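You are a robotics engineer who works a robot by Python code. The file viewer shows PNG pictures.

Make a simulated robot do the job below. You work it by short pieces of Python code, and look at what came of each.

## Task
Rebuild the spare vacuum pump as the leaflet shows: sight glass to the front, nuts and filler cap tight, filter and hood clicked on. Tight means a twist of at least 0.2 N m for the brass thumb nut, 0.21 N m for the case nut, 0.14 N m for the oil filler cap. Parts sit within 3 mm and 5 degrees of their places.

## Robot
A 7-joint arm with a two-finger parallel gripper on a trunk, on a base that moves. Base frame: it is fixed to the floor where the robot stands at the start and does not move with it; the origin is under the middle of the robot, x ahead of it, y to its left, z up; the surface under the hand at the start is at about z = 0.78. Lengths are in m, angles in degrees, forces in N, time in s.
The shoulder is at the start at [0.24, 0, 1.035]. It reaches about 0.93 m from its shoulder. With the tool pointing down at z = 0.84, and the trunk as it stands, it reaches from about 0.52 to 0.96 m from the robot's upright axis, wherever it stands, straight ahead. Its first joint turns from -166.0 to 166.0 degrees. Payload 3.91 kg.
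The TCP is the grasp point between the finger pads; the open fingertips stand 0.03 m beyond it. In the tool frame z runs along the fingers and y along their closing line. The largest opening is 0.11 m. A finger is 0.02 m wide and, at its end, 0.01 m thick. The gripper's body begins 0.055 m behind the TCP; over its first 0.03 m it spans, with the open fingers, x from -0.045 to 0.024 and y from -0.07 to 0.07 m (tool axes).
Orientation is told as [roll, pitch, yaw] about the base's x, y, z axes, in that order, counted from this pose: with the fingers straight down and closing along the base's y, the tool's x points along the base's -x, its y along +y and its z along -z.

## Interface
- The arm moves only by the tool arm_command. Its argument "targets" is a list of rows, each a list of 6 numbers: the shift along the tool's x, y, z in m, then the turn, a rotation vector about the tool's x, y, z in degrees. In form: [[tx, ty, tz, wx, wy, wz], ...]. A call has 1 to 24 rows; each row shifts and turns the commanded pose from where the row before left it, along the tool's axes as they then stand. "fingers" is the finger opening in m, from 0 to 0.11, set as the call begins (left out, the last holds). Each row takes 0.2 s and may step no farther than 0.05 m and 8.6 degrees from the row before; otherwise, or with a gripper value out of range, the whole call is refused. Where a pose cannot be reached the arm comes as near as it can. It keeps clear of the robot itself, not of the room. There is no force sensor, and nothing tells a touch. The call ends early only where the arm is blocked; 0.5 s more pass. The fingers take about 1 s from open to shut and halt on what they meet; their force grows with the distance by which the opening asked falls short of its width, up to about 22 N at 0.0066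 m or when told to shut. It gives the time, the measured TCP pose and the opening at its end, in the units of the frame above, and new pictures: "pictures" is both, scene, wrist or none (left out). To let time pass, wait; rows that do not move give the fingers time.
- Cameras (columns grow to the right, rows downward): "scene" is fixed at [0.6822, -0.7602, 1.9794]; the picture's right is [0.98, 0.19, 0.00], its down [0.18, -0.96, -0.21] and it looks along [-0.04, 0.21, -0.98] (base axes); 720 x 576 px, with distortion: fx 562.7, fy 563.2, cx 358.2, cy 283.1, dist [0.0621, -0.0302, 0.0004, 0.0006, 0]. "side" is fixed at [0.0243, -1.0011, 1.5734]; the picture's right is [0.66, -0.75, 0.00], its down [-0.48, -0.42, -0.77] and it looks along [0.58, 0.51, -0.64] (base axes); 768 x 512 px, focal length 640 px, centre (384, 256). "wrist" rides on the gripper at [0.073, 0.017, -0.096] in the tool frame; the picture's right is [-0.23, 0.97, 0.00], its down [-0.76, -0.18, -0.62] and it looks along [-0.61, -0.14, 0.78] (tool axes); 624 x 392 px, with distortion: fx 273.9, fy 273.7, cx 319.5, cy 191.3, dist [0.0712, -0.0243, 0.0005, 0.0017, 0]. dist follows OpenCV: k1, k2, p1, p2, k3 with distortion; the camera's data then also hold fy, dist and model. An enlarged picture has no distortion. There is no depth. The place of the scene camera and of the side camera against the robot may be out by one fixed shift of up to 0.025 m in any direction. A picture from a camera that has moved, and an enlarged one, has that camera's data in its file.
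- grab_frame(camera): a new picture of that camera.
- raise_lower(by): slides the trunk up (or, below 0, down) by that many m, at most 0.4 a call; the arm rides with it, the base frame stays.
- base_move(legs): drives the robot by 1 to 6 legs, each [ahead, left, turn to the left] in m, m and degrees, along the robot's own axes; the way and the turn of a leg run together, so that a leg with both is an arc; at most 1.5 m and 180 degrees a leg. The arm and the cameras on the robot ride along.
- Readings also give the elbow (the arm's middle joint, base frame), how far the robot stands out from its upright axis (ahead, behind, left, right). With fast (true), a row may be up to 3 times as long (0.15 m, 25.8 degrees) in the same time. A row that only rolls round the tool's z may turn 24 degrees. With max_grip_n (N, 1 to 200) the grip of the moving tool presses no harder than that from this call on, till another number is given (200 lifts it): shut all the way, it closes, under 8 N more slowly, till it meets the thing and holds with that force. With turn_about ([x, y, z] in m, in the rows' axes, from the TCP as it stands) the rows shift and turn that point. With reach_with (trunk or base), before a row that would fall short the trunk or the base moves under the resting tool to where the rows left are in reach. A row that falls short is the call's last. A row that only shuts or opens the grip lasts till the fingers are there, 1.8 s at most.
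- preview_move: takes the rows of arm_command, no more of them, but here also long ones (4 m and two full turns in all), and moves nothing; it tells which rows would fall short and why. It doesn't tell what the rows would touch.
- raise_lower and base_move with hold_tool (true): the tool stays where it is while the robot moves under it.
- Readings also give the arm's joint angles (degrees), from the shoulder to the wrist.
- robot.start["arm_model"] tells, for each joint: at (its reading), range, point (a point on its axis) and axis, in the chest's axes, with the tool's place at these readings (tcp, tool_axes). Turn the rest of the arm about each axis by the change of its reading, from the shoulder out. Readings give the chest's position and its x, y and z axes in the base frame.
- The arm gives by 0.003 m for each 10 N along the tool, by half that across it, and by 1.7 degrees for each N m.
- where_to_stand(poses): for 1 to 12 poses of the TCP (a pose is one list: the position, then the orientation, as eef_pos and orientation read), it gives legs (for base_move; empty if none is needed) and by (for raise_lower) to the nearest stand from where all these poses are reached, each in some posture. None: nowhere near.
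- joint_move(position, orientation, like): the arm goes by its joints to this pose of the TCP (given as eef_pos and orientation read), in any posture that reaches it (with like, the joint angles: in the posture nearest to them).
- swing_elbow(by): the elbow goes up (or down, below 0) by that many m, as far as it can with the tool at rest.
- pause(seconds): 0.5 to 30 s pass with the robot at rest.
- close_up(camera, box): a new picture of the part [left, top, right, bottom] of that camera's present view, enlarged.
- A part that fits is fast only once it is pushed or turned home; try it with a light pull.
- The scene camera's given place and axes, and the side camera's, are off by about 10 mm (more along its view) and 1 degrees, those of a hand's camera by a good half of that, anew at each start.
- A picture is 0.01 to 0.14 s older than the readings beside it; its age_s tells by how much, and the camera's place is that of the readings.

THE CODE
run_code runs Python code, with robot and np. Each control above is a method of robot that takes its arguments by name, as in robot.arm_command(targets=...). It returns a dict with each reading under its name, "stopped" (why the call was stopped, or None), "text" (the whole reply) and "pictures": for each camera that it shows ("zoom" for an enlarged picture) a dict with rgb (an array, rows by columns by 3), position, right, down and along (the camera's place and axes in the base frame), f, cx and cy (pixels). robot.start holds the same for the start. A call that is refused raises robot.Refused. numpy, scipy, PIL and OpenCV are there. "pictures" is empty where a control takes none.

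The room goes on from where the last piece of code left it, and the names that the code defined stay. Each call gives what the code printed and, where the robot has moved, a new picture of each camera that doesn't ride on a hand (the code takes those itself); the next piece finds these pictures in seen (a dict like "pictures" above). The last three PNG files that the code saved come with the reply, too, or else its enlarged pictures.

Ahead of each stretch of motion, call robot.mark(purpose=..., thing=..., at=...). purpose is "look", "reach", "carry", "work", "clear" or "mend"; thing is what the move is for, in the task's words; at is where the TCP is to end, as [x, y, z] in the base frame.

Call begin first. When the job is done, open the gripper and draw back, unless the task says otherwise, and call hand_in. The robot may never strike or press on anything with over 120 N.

Request:
begin()

```text
The code runs in /workdir/runs/start0.
time_s: 0.0
eef_pos: [0.4297, -0.218, 1.0881]
orientation: [0.0, 0.1, 0.0]
finger_gap: 0.1101
joint angles: [-22.9, 110.3, 52.4, 126.5, 50.2, 104.6, 64.1]
elbow: [0.5535, 0.1038, 1.1792]
trunk travel left (down, up): [-0.55, 0.132]
robot x, y, heading: [-0.0012, -0.0001, 0.3]
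stands out: [0.632, 0.34, 0.34, 0.34]
chest position: [0.1402, -0.0002, 1.0348]
chest axes: [[1.0, 0.0, 0.0], [0.0, 1.0, 0.0], [0.0, 0.0, 1.0]]
at 0 s; pictures: scene, side
```

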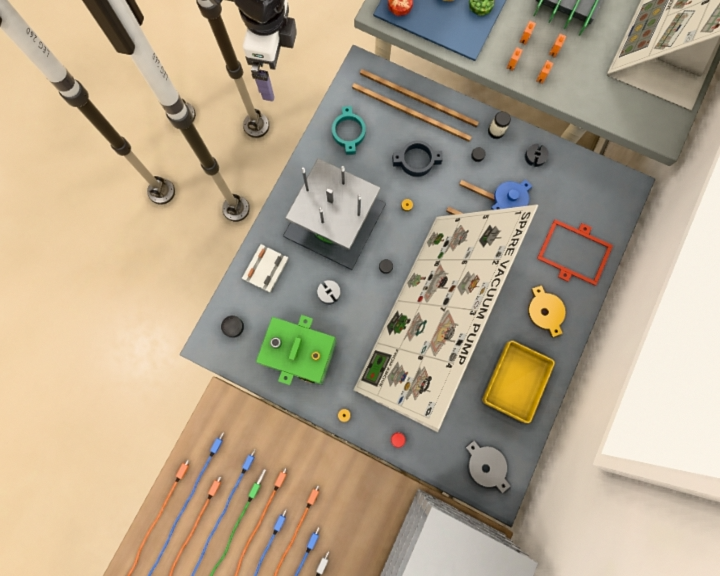

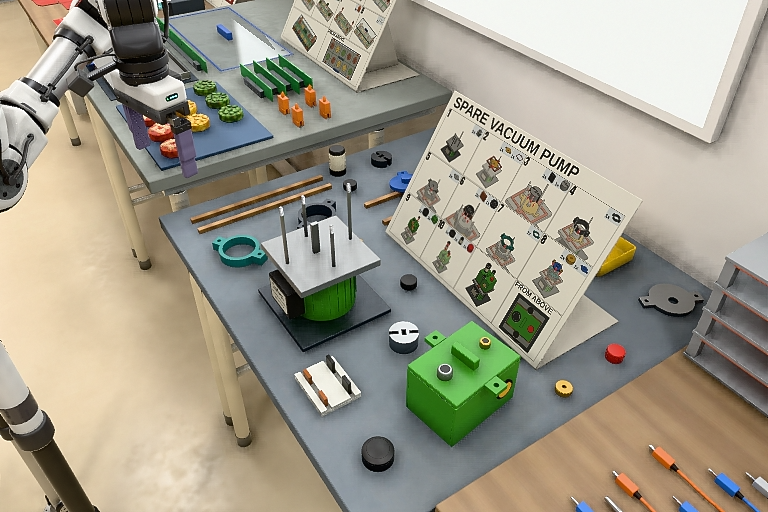

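```python
import json
from PIL import Image
print({k:(v if k not in('pictures',) else list(v.keys())) for k,v in robot.start.items()})
def sv(p,name):
    Image.fromarray(np.asarray(p['rgb']).astype(np.uint8)).save(name)
def zoom(cam,box,name=None):
    r=robot.close_up(camera=cam,box=box)
    p=r['pictures']['zoom']
    if name: sv(p,name)
    return p
p=zoom('side',[380,80,650,370],'z1.png'); print(p['rgb'].shape,{k:v for k,v in p.items() if k!='rgb'})
p=zoom('scene',[350,195,550,435],'z2.png')
```

```text
{'stopped': None, 'text': 'time_s: 0.0\neef_pos: [0.4297, -0.218, 1.0881]\norientation: [0.0, 0.1, 0.0]\nfinger_gap: 0.1101\njoint angles: [-22.9, 110.3, 52.4, 126.5, 50.2, 104.6, 64.1]\nelbow: [0.5535, 0.1038, 1.1792]\ntrunk travel left (down, up): [-0.55, 0.132]\nrobot x, y, heading: [-0.0012, -0.0001, 0.3]\nstands out: [0.632, 0.34, 0.34, 0.34]\nchest position: [0.1402, -0.0002, 1.0348]\nchest axes: [[1.0, 0.0, 0.0], [0.0, 1.0, 0.0], [0.0, 0.0, 1.0]]', 'time_s': 0.0, 'eef_pos': [0.4297, -0.218, 1.0881], 'orientation': [0.0, 0.1, 0.0], 'finger_gap': 0.1101, 'joint angles': [-22.9, 110.3, 52.4, 126.5, 50.2, 104.6, 64.1], 'elbow': [0.5535, 0.1038, 1.1792], 'trunk travel left (down, up)': [-0.55, 0.132], 'robot x, y, heading': [-0.0012, -0.0001, 0.3], 'stands out': [0.632, 0.34, 0.34, 0.34], 'chest position': [0.1402, -0.0002, 1.0348], 'chest axes': [[1.0, 0.0, 0.0], [0.0, 1.0, 0.0], [0.0, 0.0, 1.0]], 'pictures': ['scene', 'wrist', 'side'], 'arm_model': {'at': [-22.94, 110.35, 52.38, 126.54, 50.18, 104.65, 64.12], 'range': [[-164.0, 164.0], [-66.0, 124.0], [-147.0, 147.0], [2.0, 147.0], [-164.0, 164.0], [-115.0, 115.0], [-172.0, 172.0]], 'point': [[0.1, 0.0, 0.1], [0.1, 0.0, 0.0], [0.1933, 0.0395, 0.0376], [0.4148, 0.1029, 0.1454], [0.3929, -0.004, 0.1964], [0.2894,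 -0.217, 0.2582], [0.2894, -0.217, 0.1882]], 'axis': [[0.0, 0.0, -1.0], [0.3898, -0.9209, 0.0], [0.8634, 0.3655, 0.3477], [0.4916, -0.4548, -0.7427], [-0.4231, -0.8701, 0.2528], [0.8994, -0.4371, 0.0008], [0.0008, -0.0002, -1.0]], 'slides': [False, False, False, False, False, False, False], 'tcp': [0.2895, -0.2171, 0.0532], 'tool_axes': [[-1.0, 0.0007, -0.0008], [0.0007, 1.0, -0.0002], [0.0008, -0.0002, -1.0]]}}
(512, 768, 3) {'position': array([ 0.0243, -1.0011,  1.5734]), 'right': array([ 0.6581, -0.7529,  0.    ]), 'down': array([-0.4823, -0.4216, -0.7679]), 'along': array([ 0.5782,  0.5054, -0.6406]), 'f': 1130.6, 'cx': 152.7, 'cy': 310.7, 'age_s': 0.079}
at 0 s; pictures: z1.png, z2.png
```

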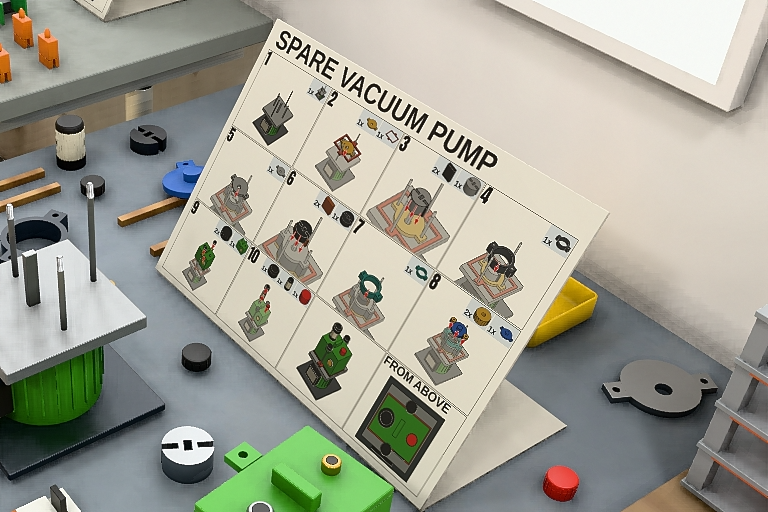

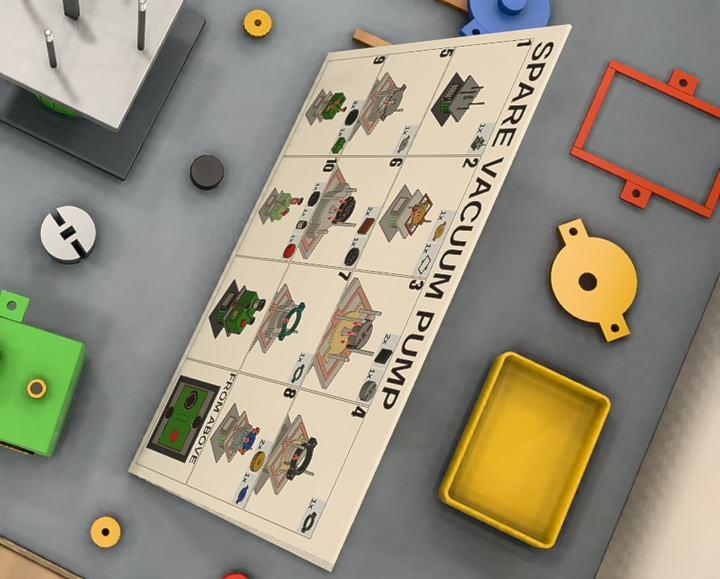

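```python
import cv2
S=robot.start['pictures']
for k in S: print(k,{a:b for a,b in S[k].items() if a!='rgb'})
sv(S['wrist'],'w0.png')
def proj(p,X):
    X=np.atleast_2d(np.asarray(X,float))-p['position']
    z=X@p['along']; x=X@p['right']/z; y=X@p['down']/z
    if 'dist' in p and p['dist'] is not None:
        k1,k2,p1,p2,k3=p['dist']; r2=x*x+y*y; rad=1+k1*r2+k2*r2**2+k3*r2**3
        x,y=x*rad+2*p1*x*y+p2*(r2+2*x*x), y*rad+p1*(r2+2*y*y)+2*p2*x*y
    return np.stack([p['f']*x+p['cx'],p.get('fy',p['f'])*y+p['cy']],-1)
def ray(p,uv):
    uv=np.atleast_2d(np.asarray(uv,float))
    if 'dist' in p and p['dist'] is not None:
        K=np.array([[p['f'],0,p['cx']],[0,p.get('fy',p['f']),p['cy']],[0,0,1]])
        n=cv2.undistortPointsIter(uv.reshape(-1,1,2),K,np.array(p['dist'],float),None,None,(3,50,1e-9)).reshape(-1,2)
    else:
        n=np.stack([(uv[:,0]-p['cx'])/p['f'],(uv[:,1]-p['cy'])/p.get('fy',p['f'])],-1)
    d=n[:,:1]*p['right']+n[:,1:]*p['down']+p['along']
    return d/np.linalg.norm(d,axis=1,keepdims=True)
def onz(p,uv,z):
    d=ray(p,uv); t=(z-p['position'][2])/d[:,2]
    return p['position']+d*t[:,None]
def tri(obs):
    A=np.zeros((3,3)); b=np.zeros(3)
    for p,uv in obs:
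        d=ray(p,uv)[0]; M=np.eye(3)-np.outer(d,d); A+=M; b+=M@p['position']
    X=np.linalg.solve(A,b)
    res=[np.linalg.norm((np.eye(3)-np.outer(ray(p,uv)[0],ray(p,uv)[0]))@(X-p['position'])) for p,uv in obs]
    return X,np.round(res,4)
sc,sd=S['scene'],S['side']
cs=[((537,205),(455,91)),((440,430),(642,202)),((356,390),(537,367)),((436,216),(386,231))]
LC=[]
for a,b in cs:
    X,r=tri([(sc,a),(sd,b)]); LC.append(X); print(X.round(4),r)
```

```text
scene {'position': array([ 0.6822, -0.7602,  1.9794]), 'right': array([0.9826, 0.1856, 0.    ]), 'down': array([ 0.1814, -0.9607, -0.2103]), 'along': array([-0.039 ,  0.2066, -0.9776]), 'f': 562.7, 'cx': 358.2, 'cy': 283.1, 'fy': 563.2, 'dist': array([ 0.0621, -0.0302,  0.0004,  0.0006,  0.    ]), 'model': 'radial', 'age_s': 0.096}
wrist {'position': array([ 0.3567, -0.1994,  1.1853]), 'right': array([2.269e-01, 9.739e-01, 4.000e-04]), 'down': array([ 0.7607, -0.1775,  0.6244]), 'along': array([ 0.6082, -0.1413, -0.7811]), 'f': 273.9, 'cx': 319.5, 'cy': 191.3, 'fy': 273.7, 'dist': array([ 0.0712, -0.0243,  0.0005,  0.0017,  0.    ]), 'model': 'radial', 'age_s': 0.1}
side {'position': array([ 0.0243, -1.0011,  1.5734]), 'right': array([ 0.6581, -0.7529,  0.    ]), 'down': array([-0.4823, -0.4216, -0.7679]), 'along': array([ 0.5782,  0.5054, -0.6406]), 'f': 640.4, 'cx': 384.0, 'cy': 256.0, 'age_s': 0.079}
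[ 0.9225 -0.3803  1.0605] [0.0053 0.0053]
[ 0.8187 -0.7807  1.0543] [0.0067 0.0067]
[ 0.6751 -0.7402  0.7978] [0.0083 0.0083]
[ 0.7777 -0.3393  0.8042] [0.0068 0.0068]
at 0 s; pictures: w0.png
```

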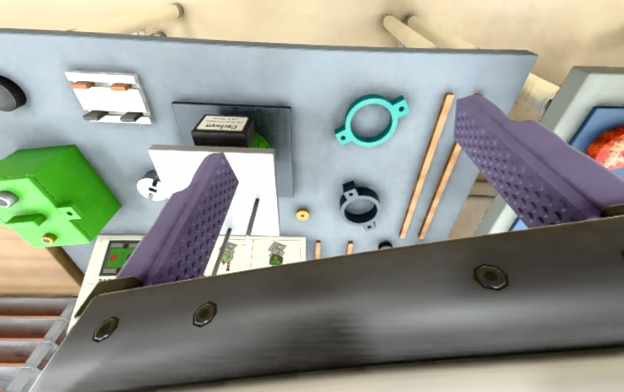

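```python
def rectify(cam,P0,U,V,W,H,base,maxzoom=6):
    # plane point P0 + u*U + v*V (u,v in 0..1) -> W x H picture, from a mosaic of close-ups
    uu,vv=np.meshgrid((np.arange(W)+.5)/W,(np.arange(H)+.5)/H)
    X=P0+uu.reshape(-1,1)*U+vv.reshape(-1,1)*V
    return sample(cam,X,base,maxzoom).reshape(H,W,3)
def sample(cam,X,base,maxzoom=6):
    uv=proj(base,X); h,w=base['rgb'].shape[:2]
    bw,bh=w/maxzoom,h/maxzoom
    out=np.zeros((len(X),3),np.uint8)
    x0,y0=np.maximum(uv.min(0),0); x1,y1=np.minimum(uv.max(0),[w-1,h-1])
    nx=int(np.ceil((x1-x0)/(bw-8))); ny=int(np.ceil((y1-y0)/(bh-8)))
    for i in range(nx):
        for j in range(ny):
            a0=x0+(x1-x0)*i/nx; a1=x0+(x1-x0)*(i+1)/nx; b0=y0+(y1-y0)*j/ny; b1=y0+(y1-y0)*(j+1)/ny
            m=(uv[:,0]>=a0)&(uv[:,0]<=a1)&(uv[:,1]>=b0)&(uv[:,1]<=b1)
            if not m.any(): continue
            cx,cy=(a0+a1)/2,(b0+b1)/2
            cx=np.clip(cx,bw/2,w-bw/2); cy=np.clip(cy,bh/2,h-bh/2)
            p=zoom(cam,[cx-bw/2,cy-bh/2,cx+bw/2,cy+bh/2])
            q=proj(p,X[m]).astype(np.float32)
            from scipy.ndimage import map_coordinates
            for c in range(3):
                out[m,c]=np.clip(map_coordinates(np.asarray(p['rgb'])[:,:,c].astype(np.float32),[q[:,1],q[:,0]],order=1,mode='nearest'),0,255)
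    return out
def planefrom(p,pts,P,n):
    d=ray(p,pts); t=((P-p['position'])@n)/(d@n); return p['position']+d*t[:,None]
LC=np.array(LC); n=np.cross(LC[1]-LC[0],LC[3]-LC[0]); n/=np.linalg.norm(n)
Q=planefrom(sd,[c[1] for c in cs],LC.mean(0),n)
im=rectify('side',Q[0],Q[1]-Q[0],Q[3]-Q[0],2400,1760,sd)
Image.fromarray(im).save('leaf.png')
Image.fromarray(im[220:1250,:1250]).save('l1.png')
Image.fromarray(im[220:1250,1150:]).save('l2.png')
Image.fromarray(im[1180:,:]).save('l3.png')
```

```text
at 0 s; pictures: l1.png, l2.png
```

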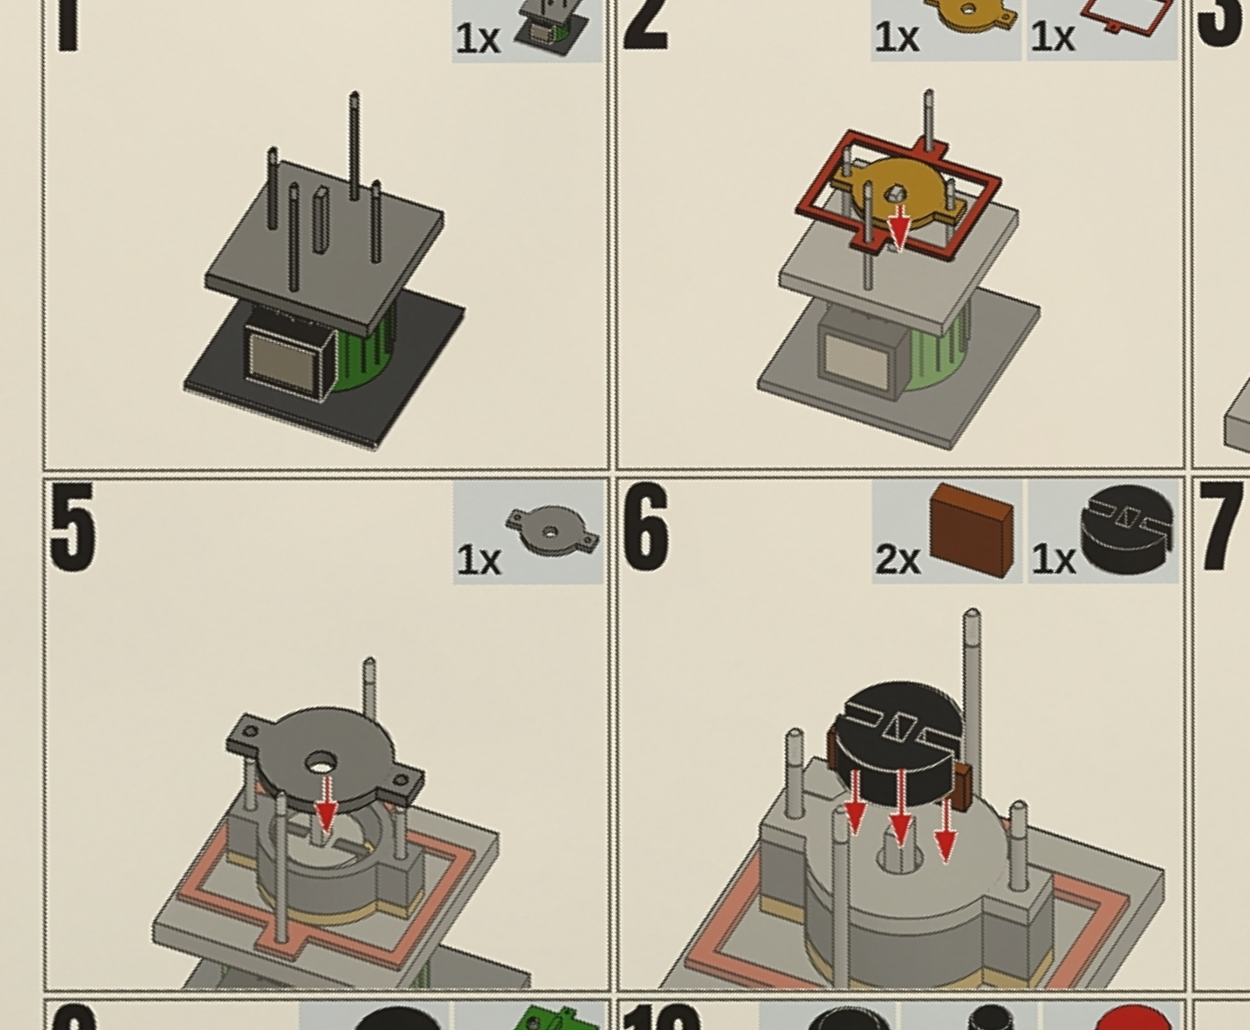

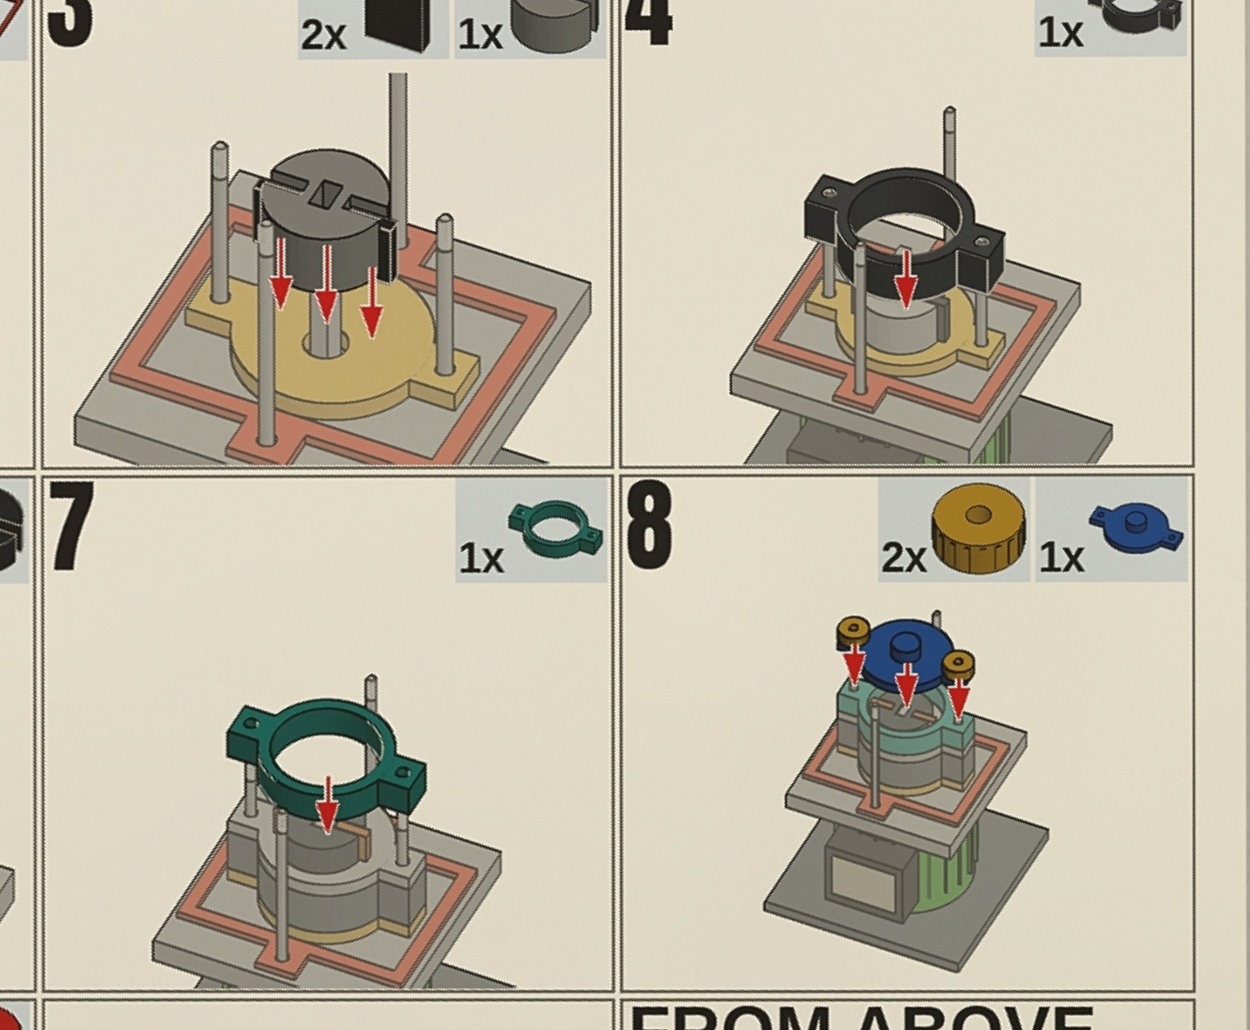

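View /workdir/runs/start0/leaf.png

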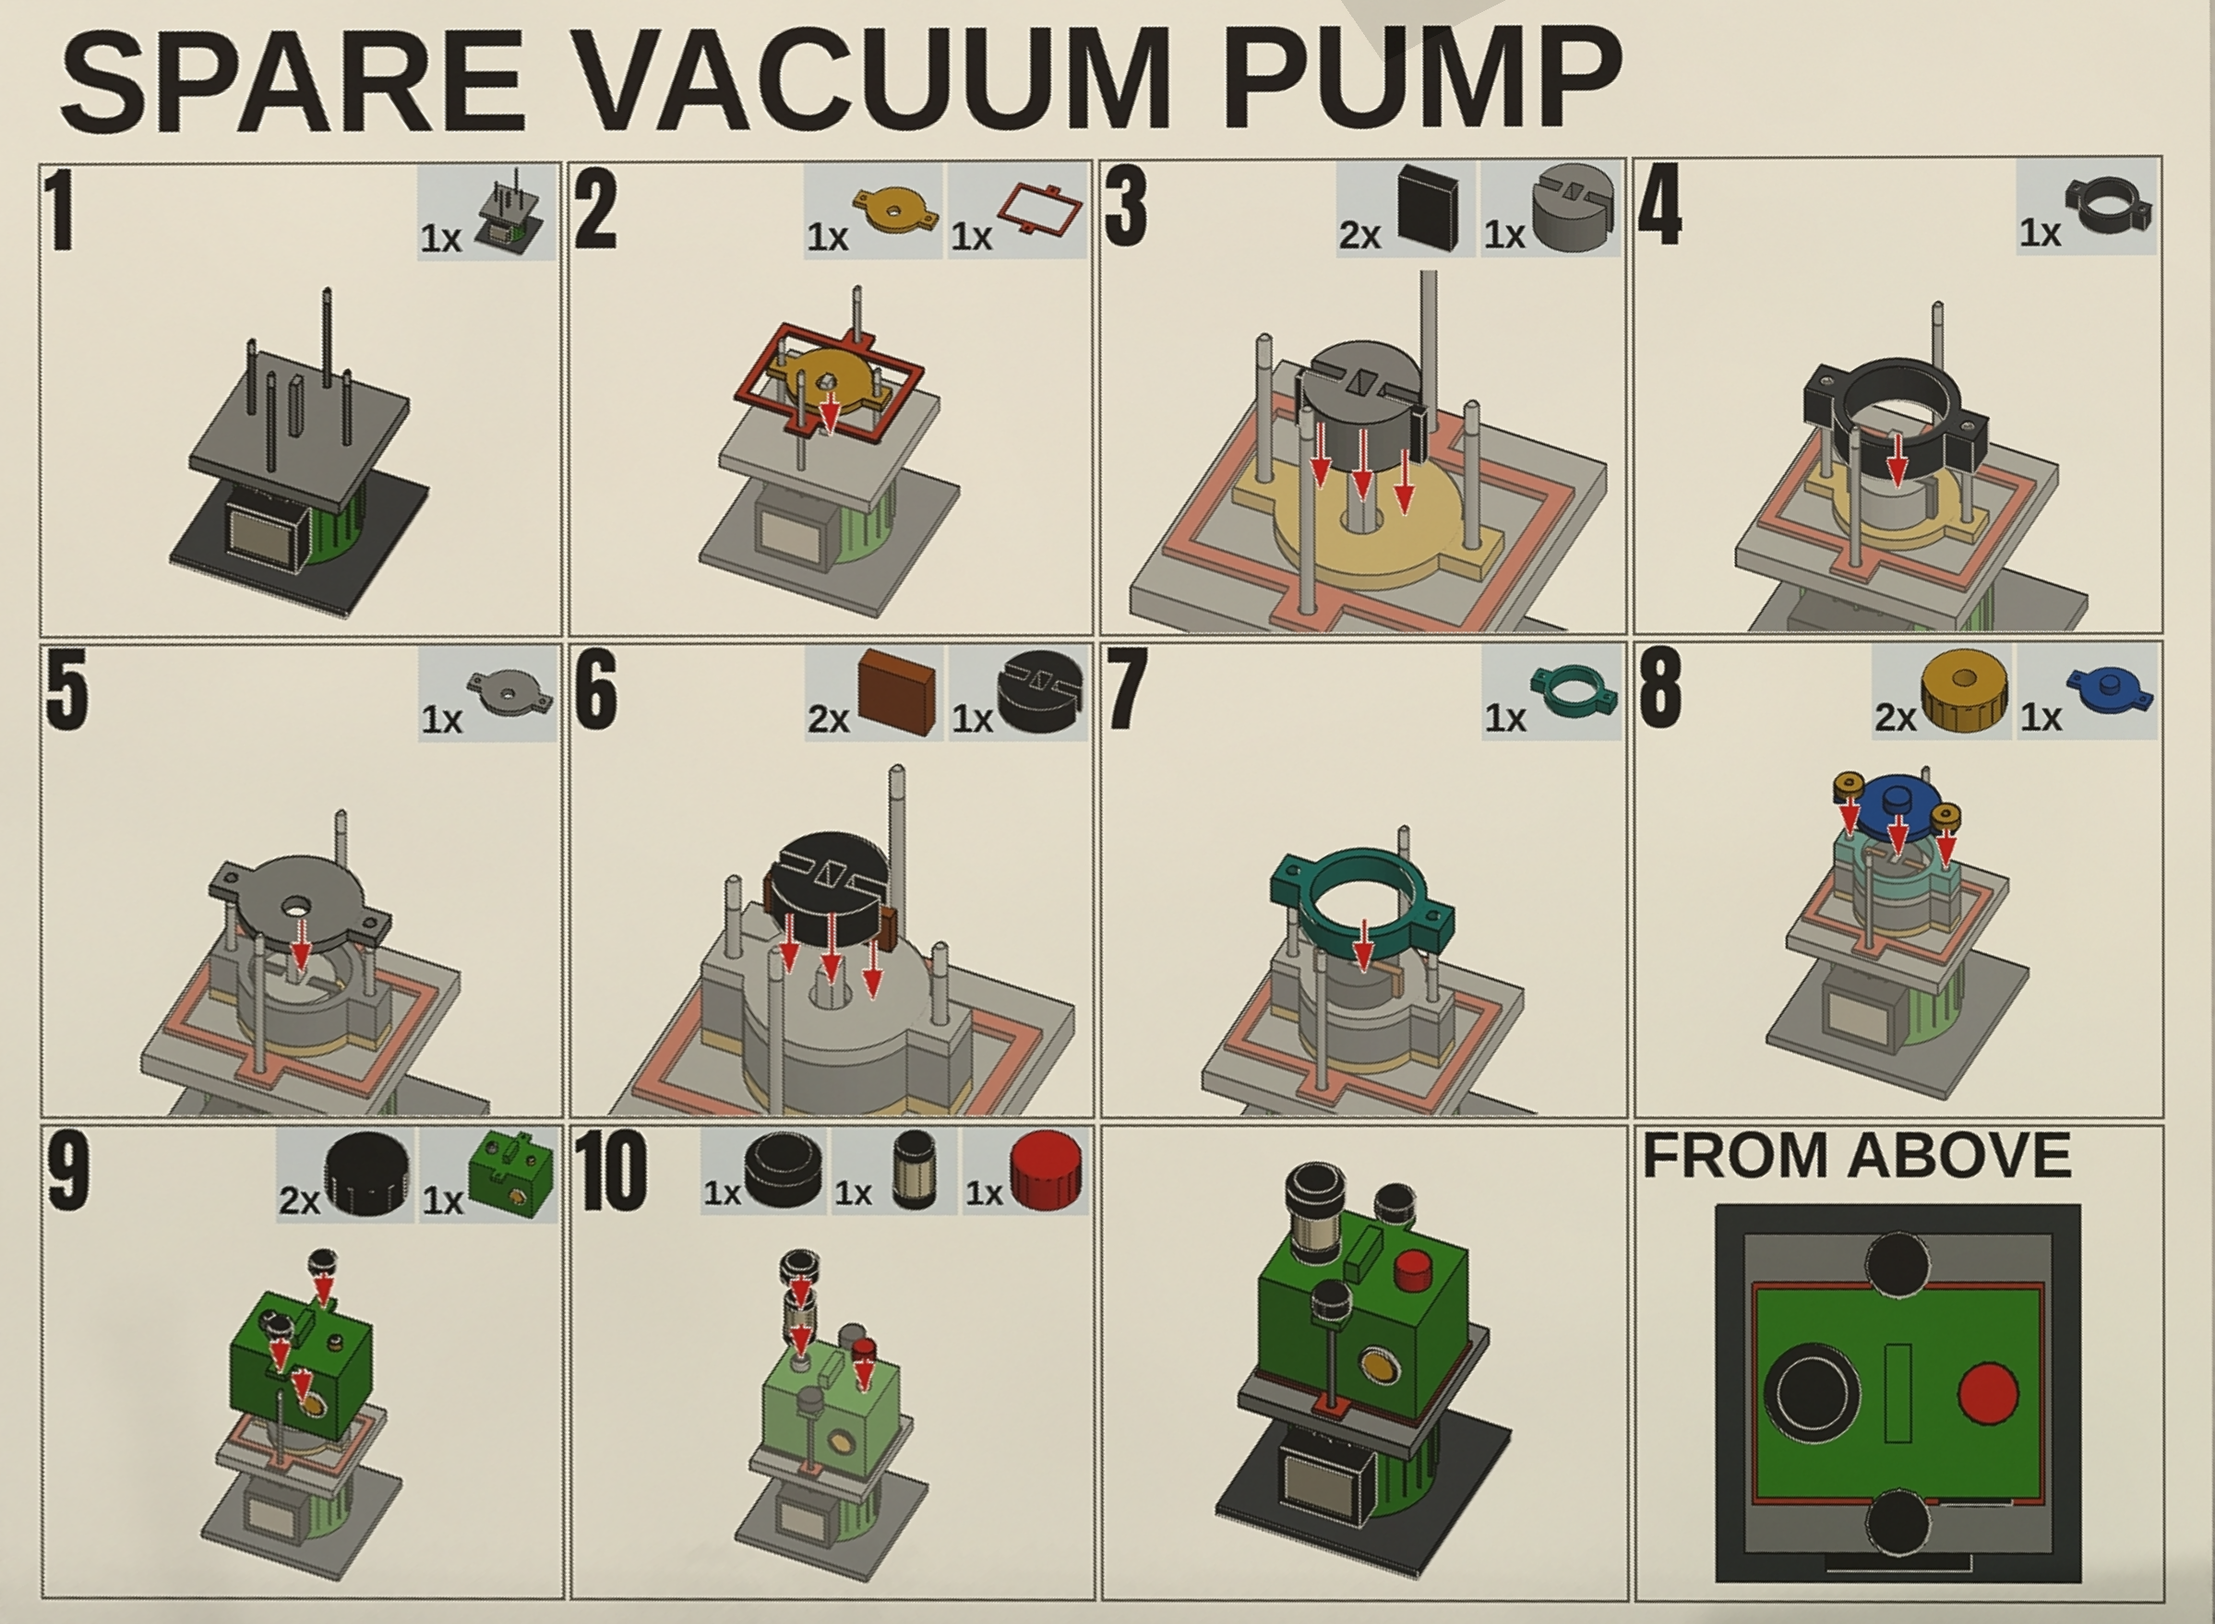

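```python
Image.fromarray(im[1190:,:1230]).resize((1599,741),Image.LANCZOS).save('l3.png')
Image.fromarray(im[1190:,1170:]).resize((1599,741),Image.LANCZOS).save('l4.png')
```

```text
at 0 s; pictures: l3.png, l4.png
```

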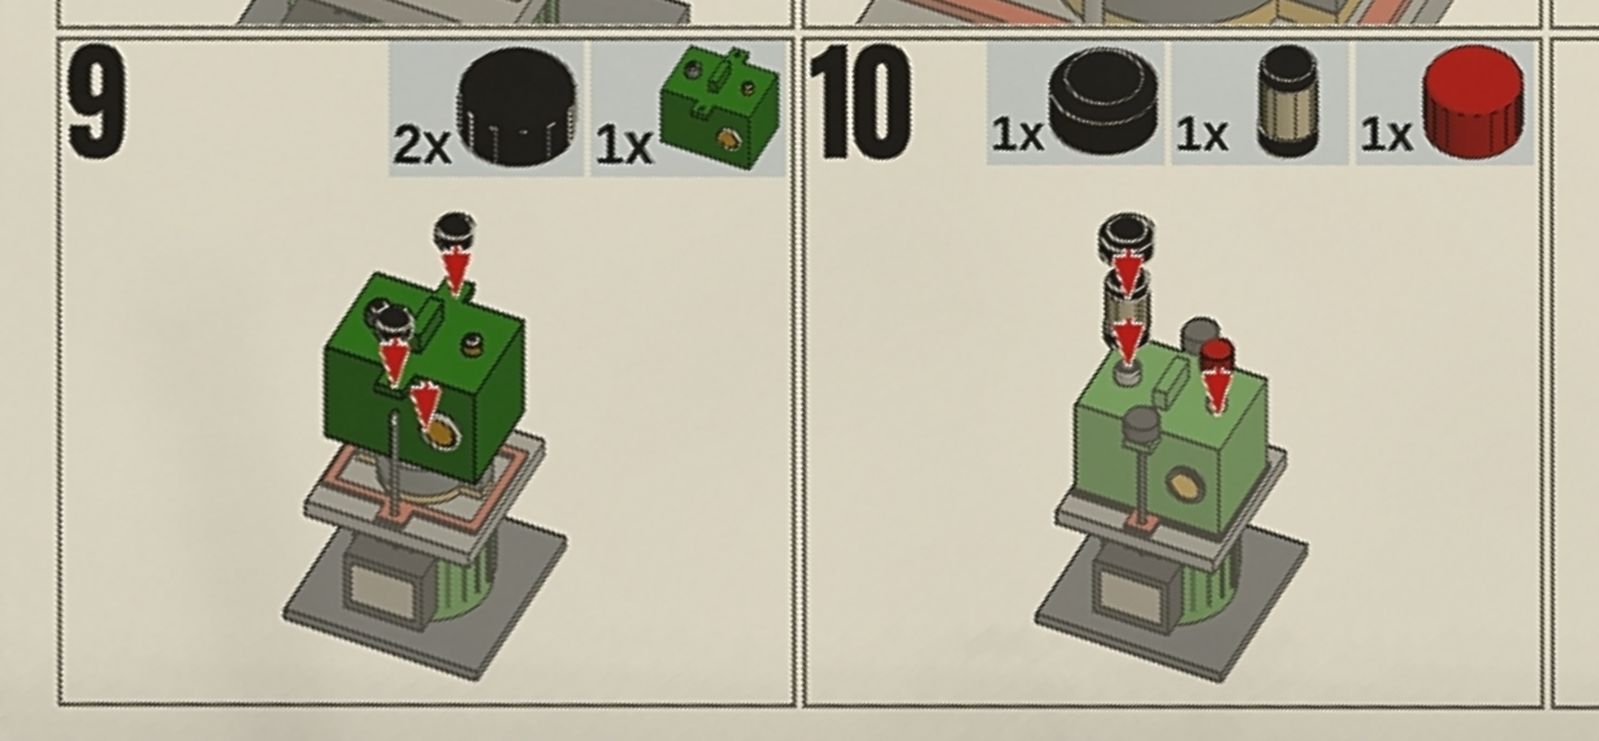

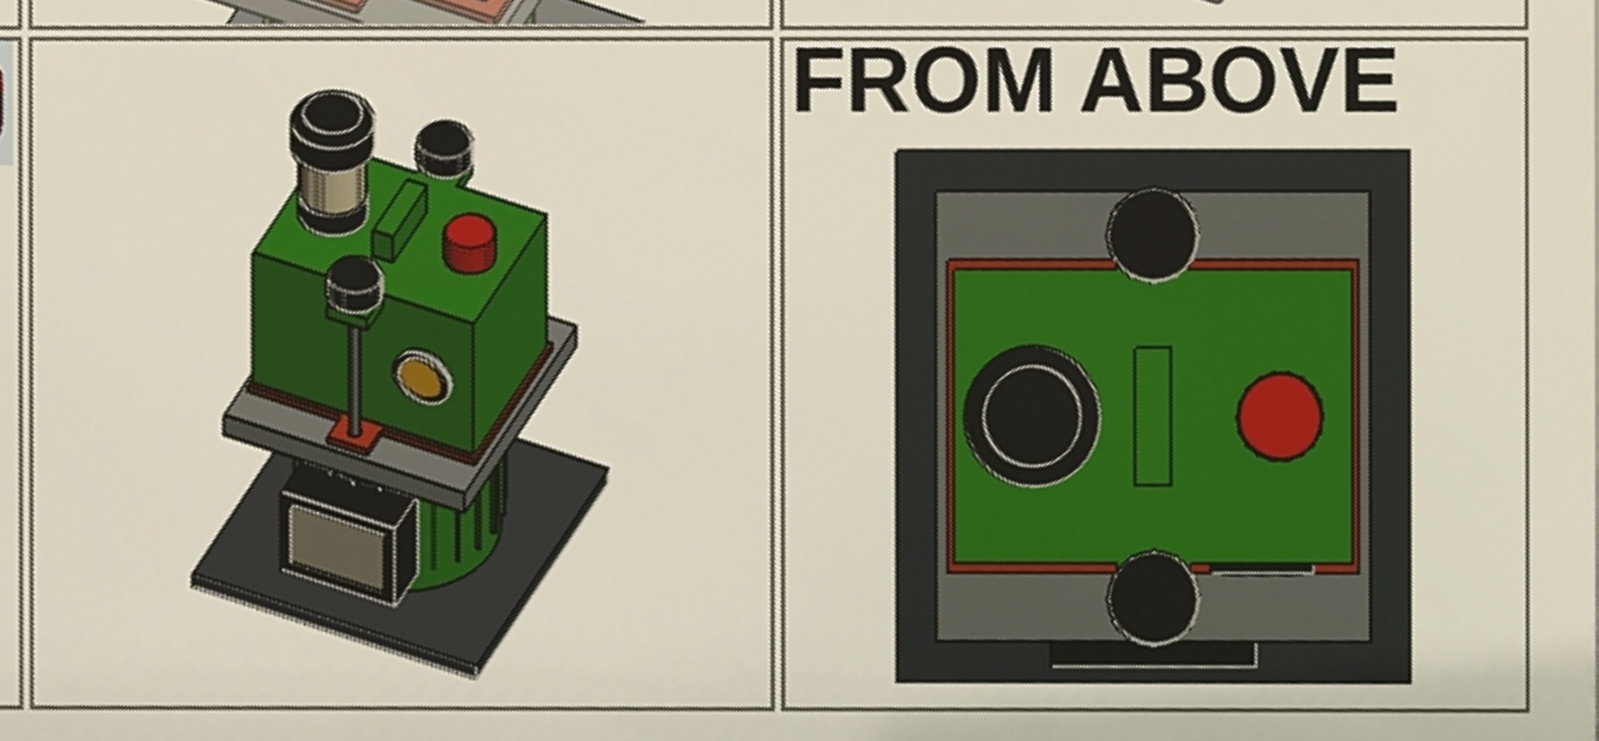

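```python
import time
Z={}
Z['sc_base']=zoom('scene',[275,160,395,275],'a1.png')
Z['sd_base']=zoom('side',[235,170,415,360],'a2.png')
Z['sd_base2']=zoom('side',[255,178,383,280],'a3.png')
```

```text
at 0 s; pictures: a1.png, a2.png, a3.png
```

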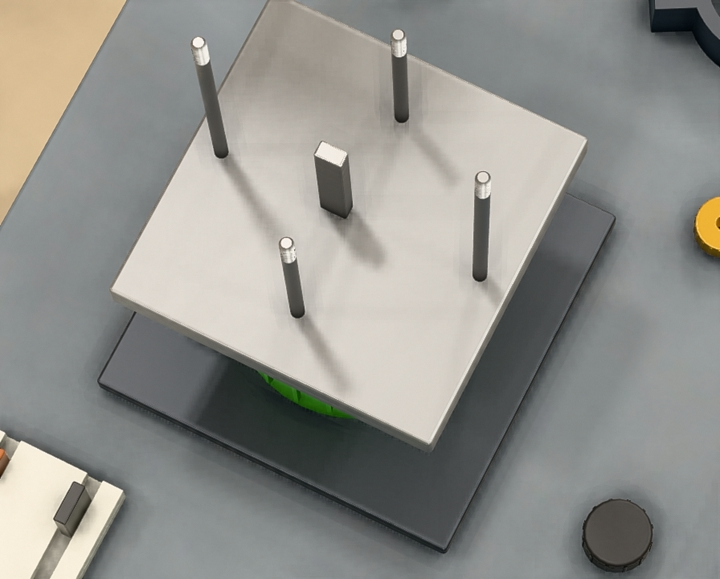

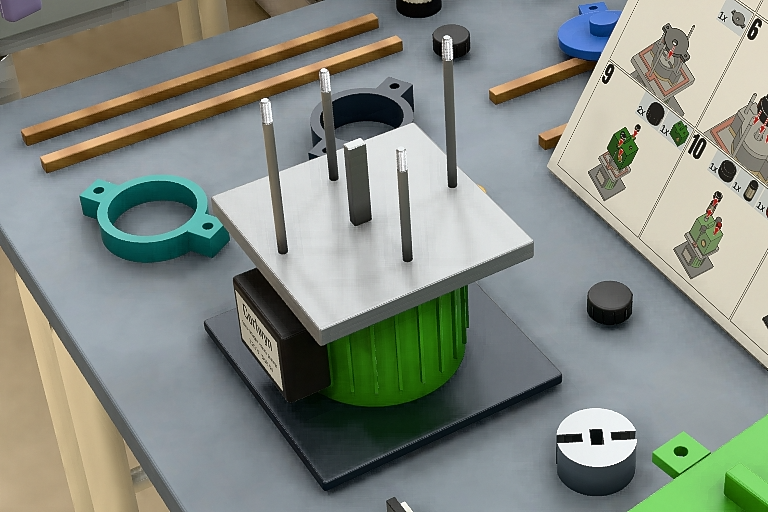

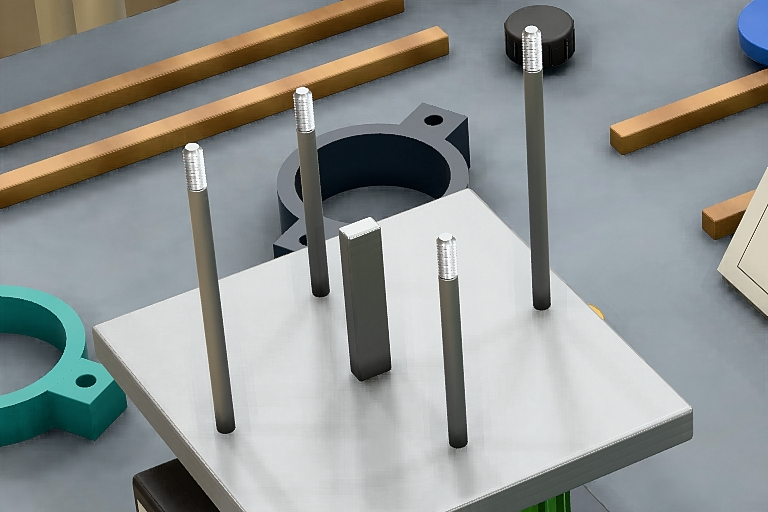

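```python
Z['sc_1']=zoom('scene',[215,235,355,347],'a1.png')
Z['sd_1']=zoom('side',[285,310,435,420],'a2.png')
Z['sd_2']=zoom('side',[355,310,600,480],'a3.png')
```

```text
at 0 s; pictures: a1.png, a2.png, a3.png
```

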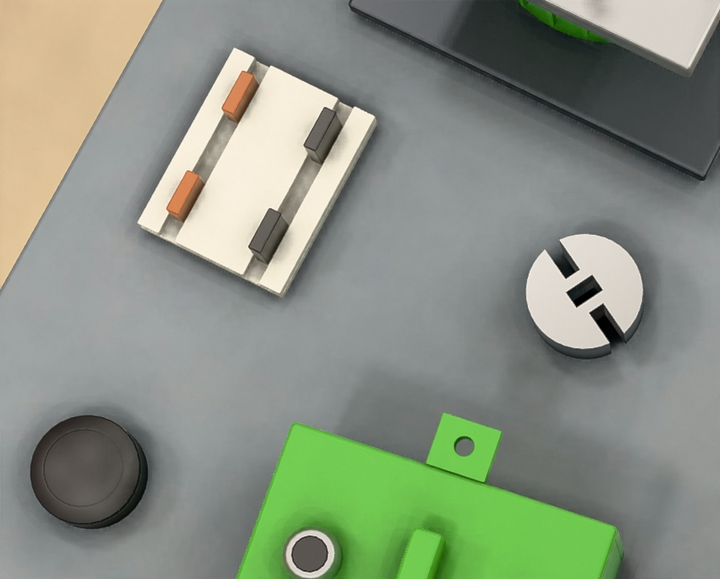

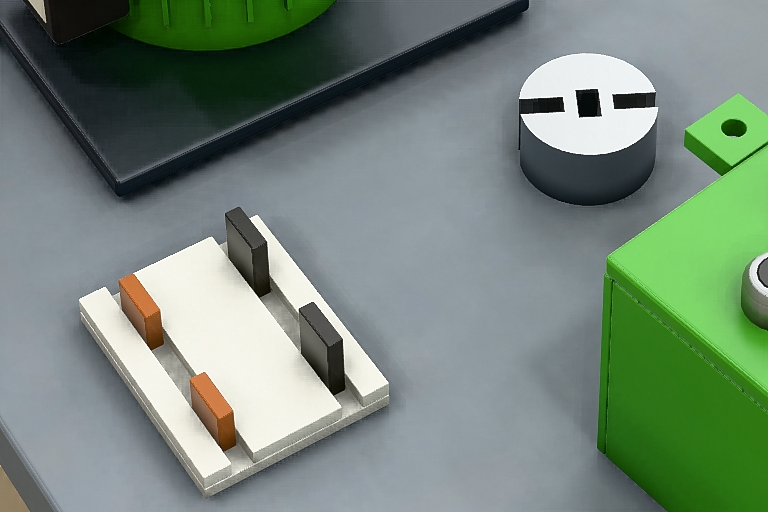

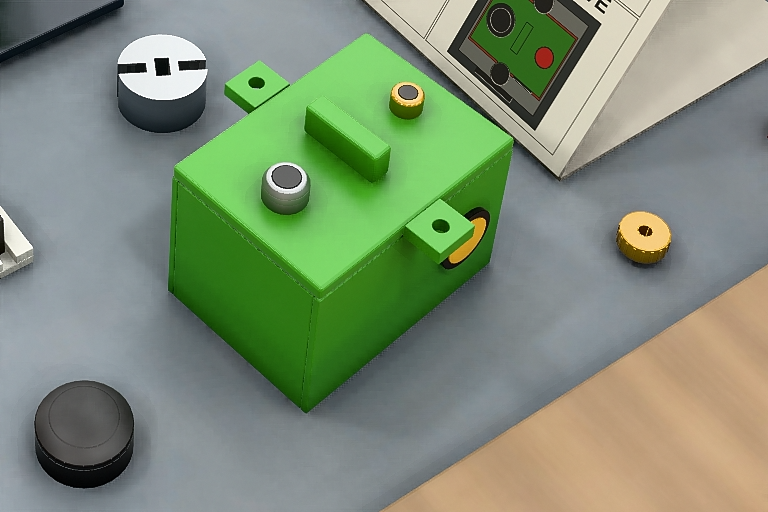

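```python
Z['sc_2']=zoom('scene',[320,95,450,199],'a1.png')
Z['sc_3']=zoom('scene',[450,105,580,225],'a2.png')
Z['sd_3']=zoom('side',[305,135,433,220],'a3.png')
```

```text
at 0 s; pictures: a1.png, a2.png, a3.png
```

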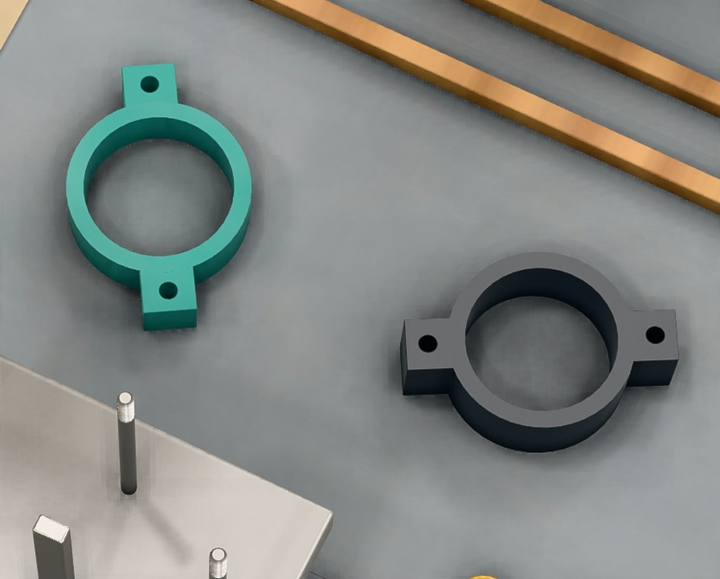

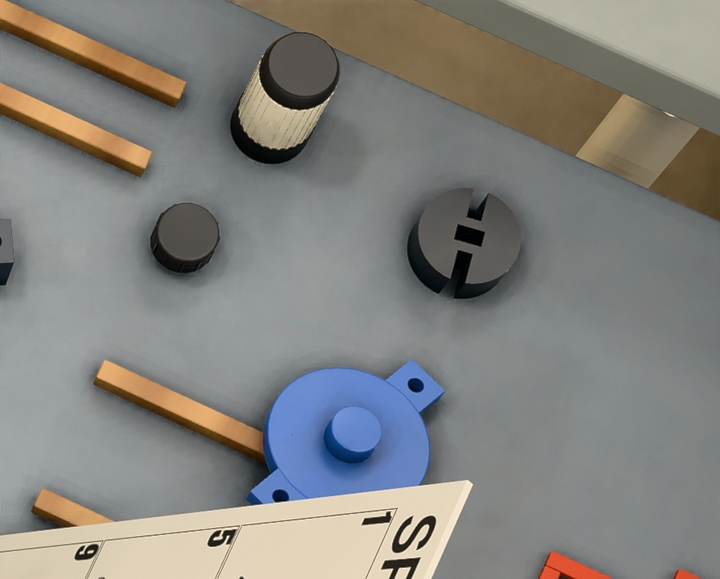

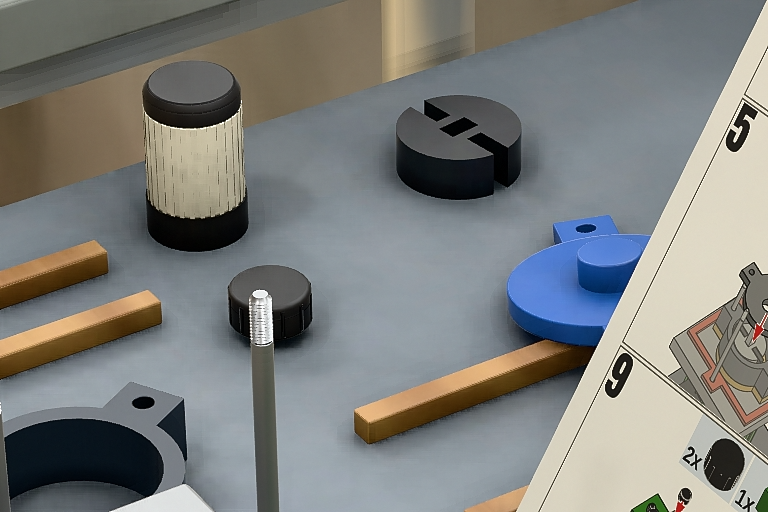

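```python
Z['sc_4']=zoom('scene',[500,215,650,345],'a1.png')
Z['sc_5']=zoom('scene',[380,400,520,512],'a2.png')
Z['sc_6']=zoom('scene',[215,305,365,430],'a3.png')
```

```text
at 0 s; pictures: a1.png, a2.png, a3.png
```

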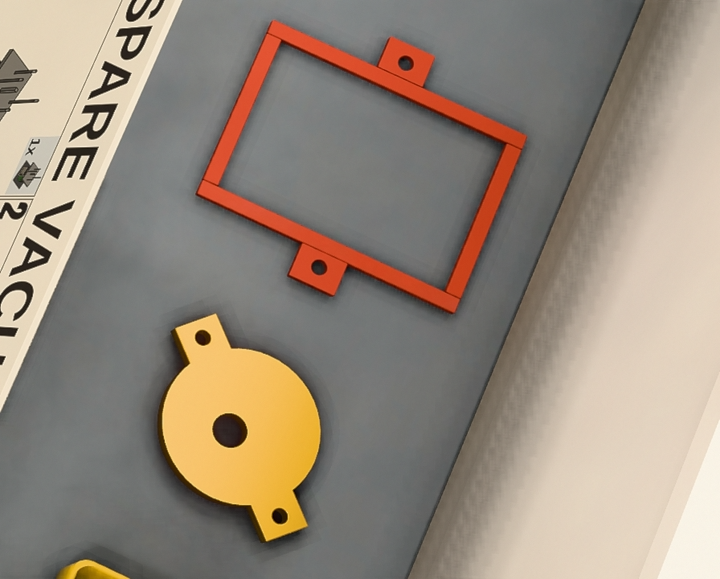

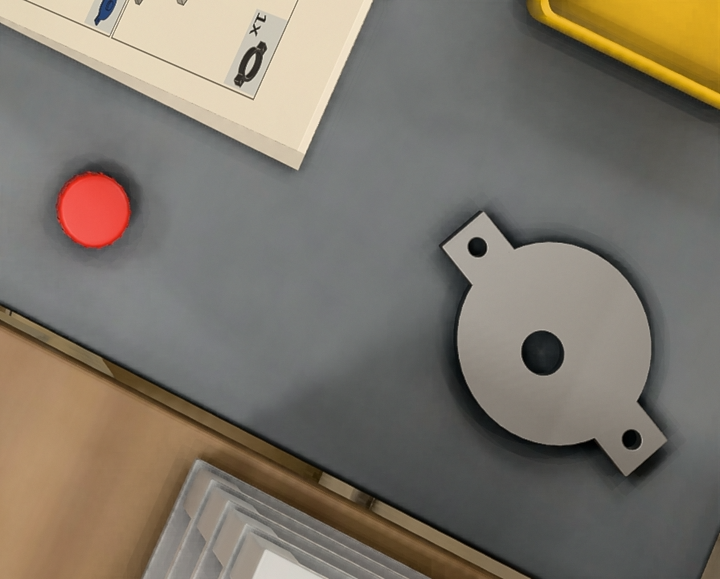

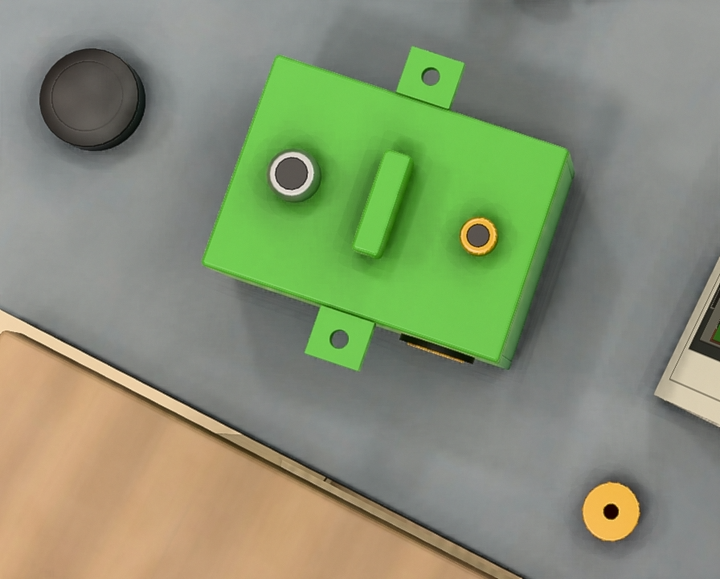

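```python
np.set_printoptions(precision=4,suppress=True,linewidth=160)
for nme,uv in dict(f1=(160,190),f2=(236,208),f3=(257,124),f4=(185,112)).items(): print(nme,onz(sc,uv,0.0))
for nme,uv in dict(c1=(354,45),c2=(180,355),c3=(512,526),c4=(656,179),gasket=(576,253),brass=(547,311),gplate=(488,466),red=(398,439),bn1=(344,415),bn2=(407,205),kn1=(386,266),kn2=(478,154),filt=(498,130),rot2=(537,155),blue=(512,195),ring1=(417,158),ring2=(349,130),rot1=(329,292),tray=(266,268),hood=(232,326),wood=(213,377),rack=(418,492),t2=(356,26),t2b=(676,160)).items(): print(nme,onz(sc,uv,0.79))
zoom('scene',[0,0,360,288],'a1.png'); zoom('side',[0,0,330,220],'a2.png');zoom('side',[560,220,768,400],'a3.png');
```

```text
f1 [[-0.1829 -0.132   0.    ]]
f2 [[ 0.1074 -0.1472  0.    ]]
f3 [[0.1097 0.1949 0.    ]]
f4 [[-0.1691  0.1904  0.    ]]
c1 [[0.5186 0.0522 0.79  ]]
c2 [[ 0.297 -0.729  0.79 ]]
c3 [[ 1.0196 -0.9294  0.79  ]]
c4 [[ 1.2385 -0.155   0.79  ]]
gasket [[ 1.0861 -0.3556  0.79  ]]
brass [[ 1.04   -0.4939  0.79  ]]
gplate [[ 0.9596 -0.8285  0.79  ]]
red [[ 0.7741 -0.8118  0.79  ]]
bn1 [[ 0.6574 -0.786   0.79  ]]
bn2 [[ 0.7085 -0.3142  0.79  ]]
kn1 [[ 0.6871 -0.4602  0.79  ]]
kn2 [[ 0.8454 -0.1655  0.79  ]]
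filt [[ 0.8814 -0.0995  0.79  ]]
rot2 [[ 0.9757 -0.1443  0.79  ]]
blue [[ 0.9336 -0.2486  0.79  ]]
ring1 [[ 0.7117 -0.1999  0.79  ]]
ring2 [[ 0.5476 -0.1612  0.79  ]]
rot1 [[ 0.5766 -0.5398  0.79  ]]
tray [[ 0.4318 -0.5131  0.79  ]]
hood [[ 0.389  -0.6499  0.79  ]]
wood [[ 0.3754 -0.7606  0.79  ]]
rack [[ 0.83   -0.9034  0.79  ]]
t2 [[0.514  0.1018 0.79  ]]
t2b [[ 1.2774 -0.1023  0.79  ]]
at 0 s; pictures: a1.png, a2.png, a3.png
```

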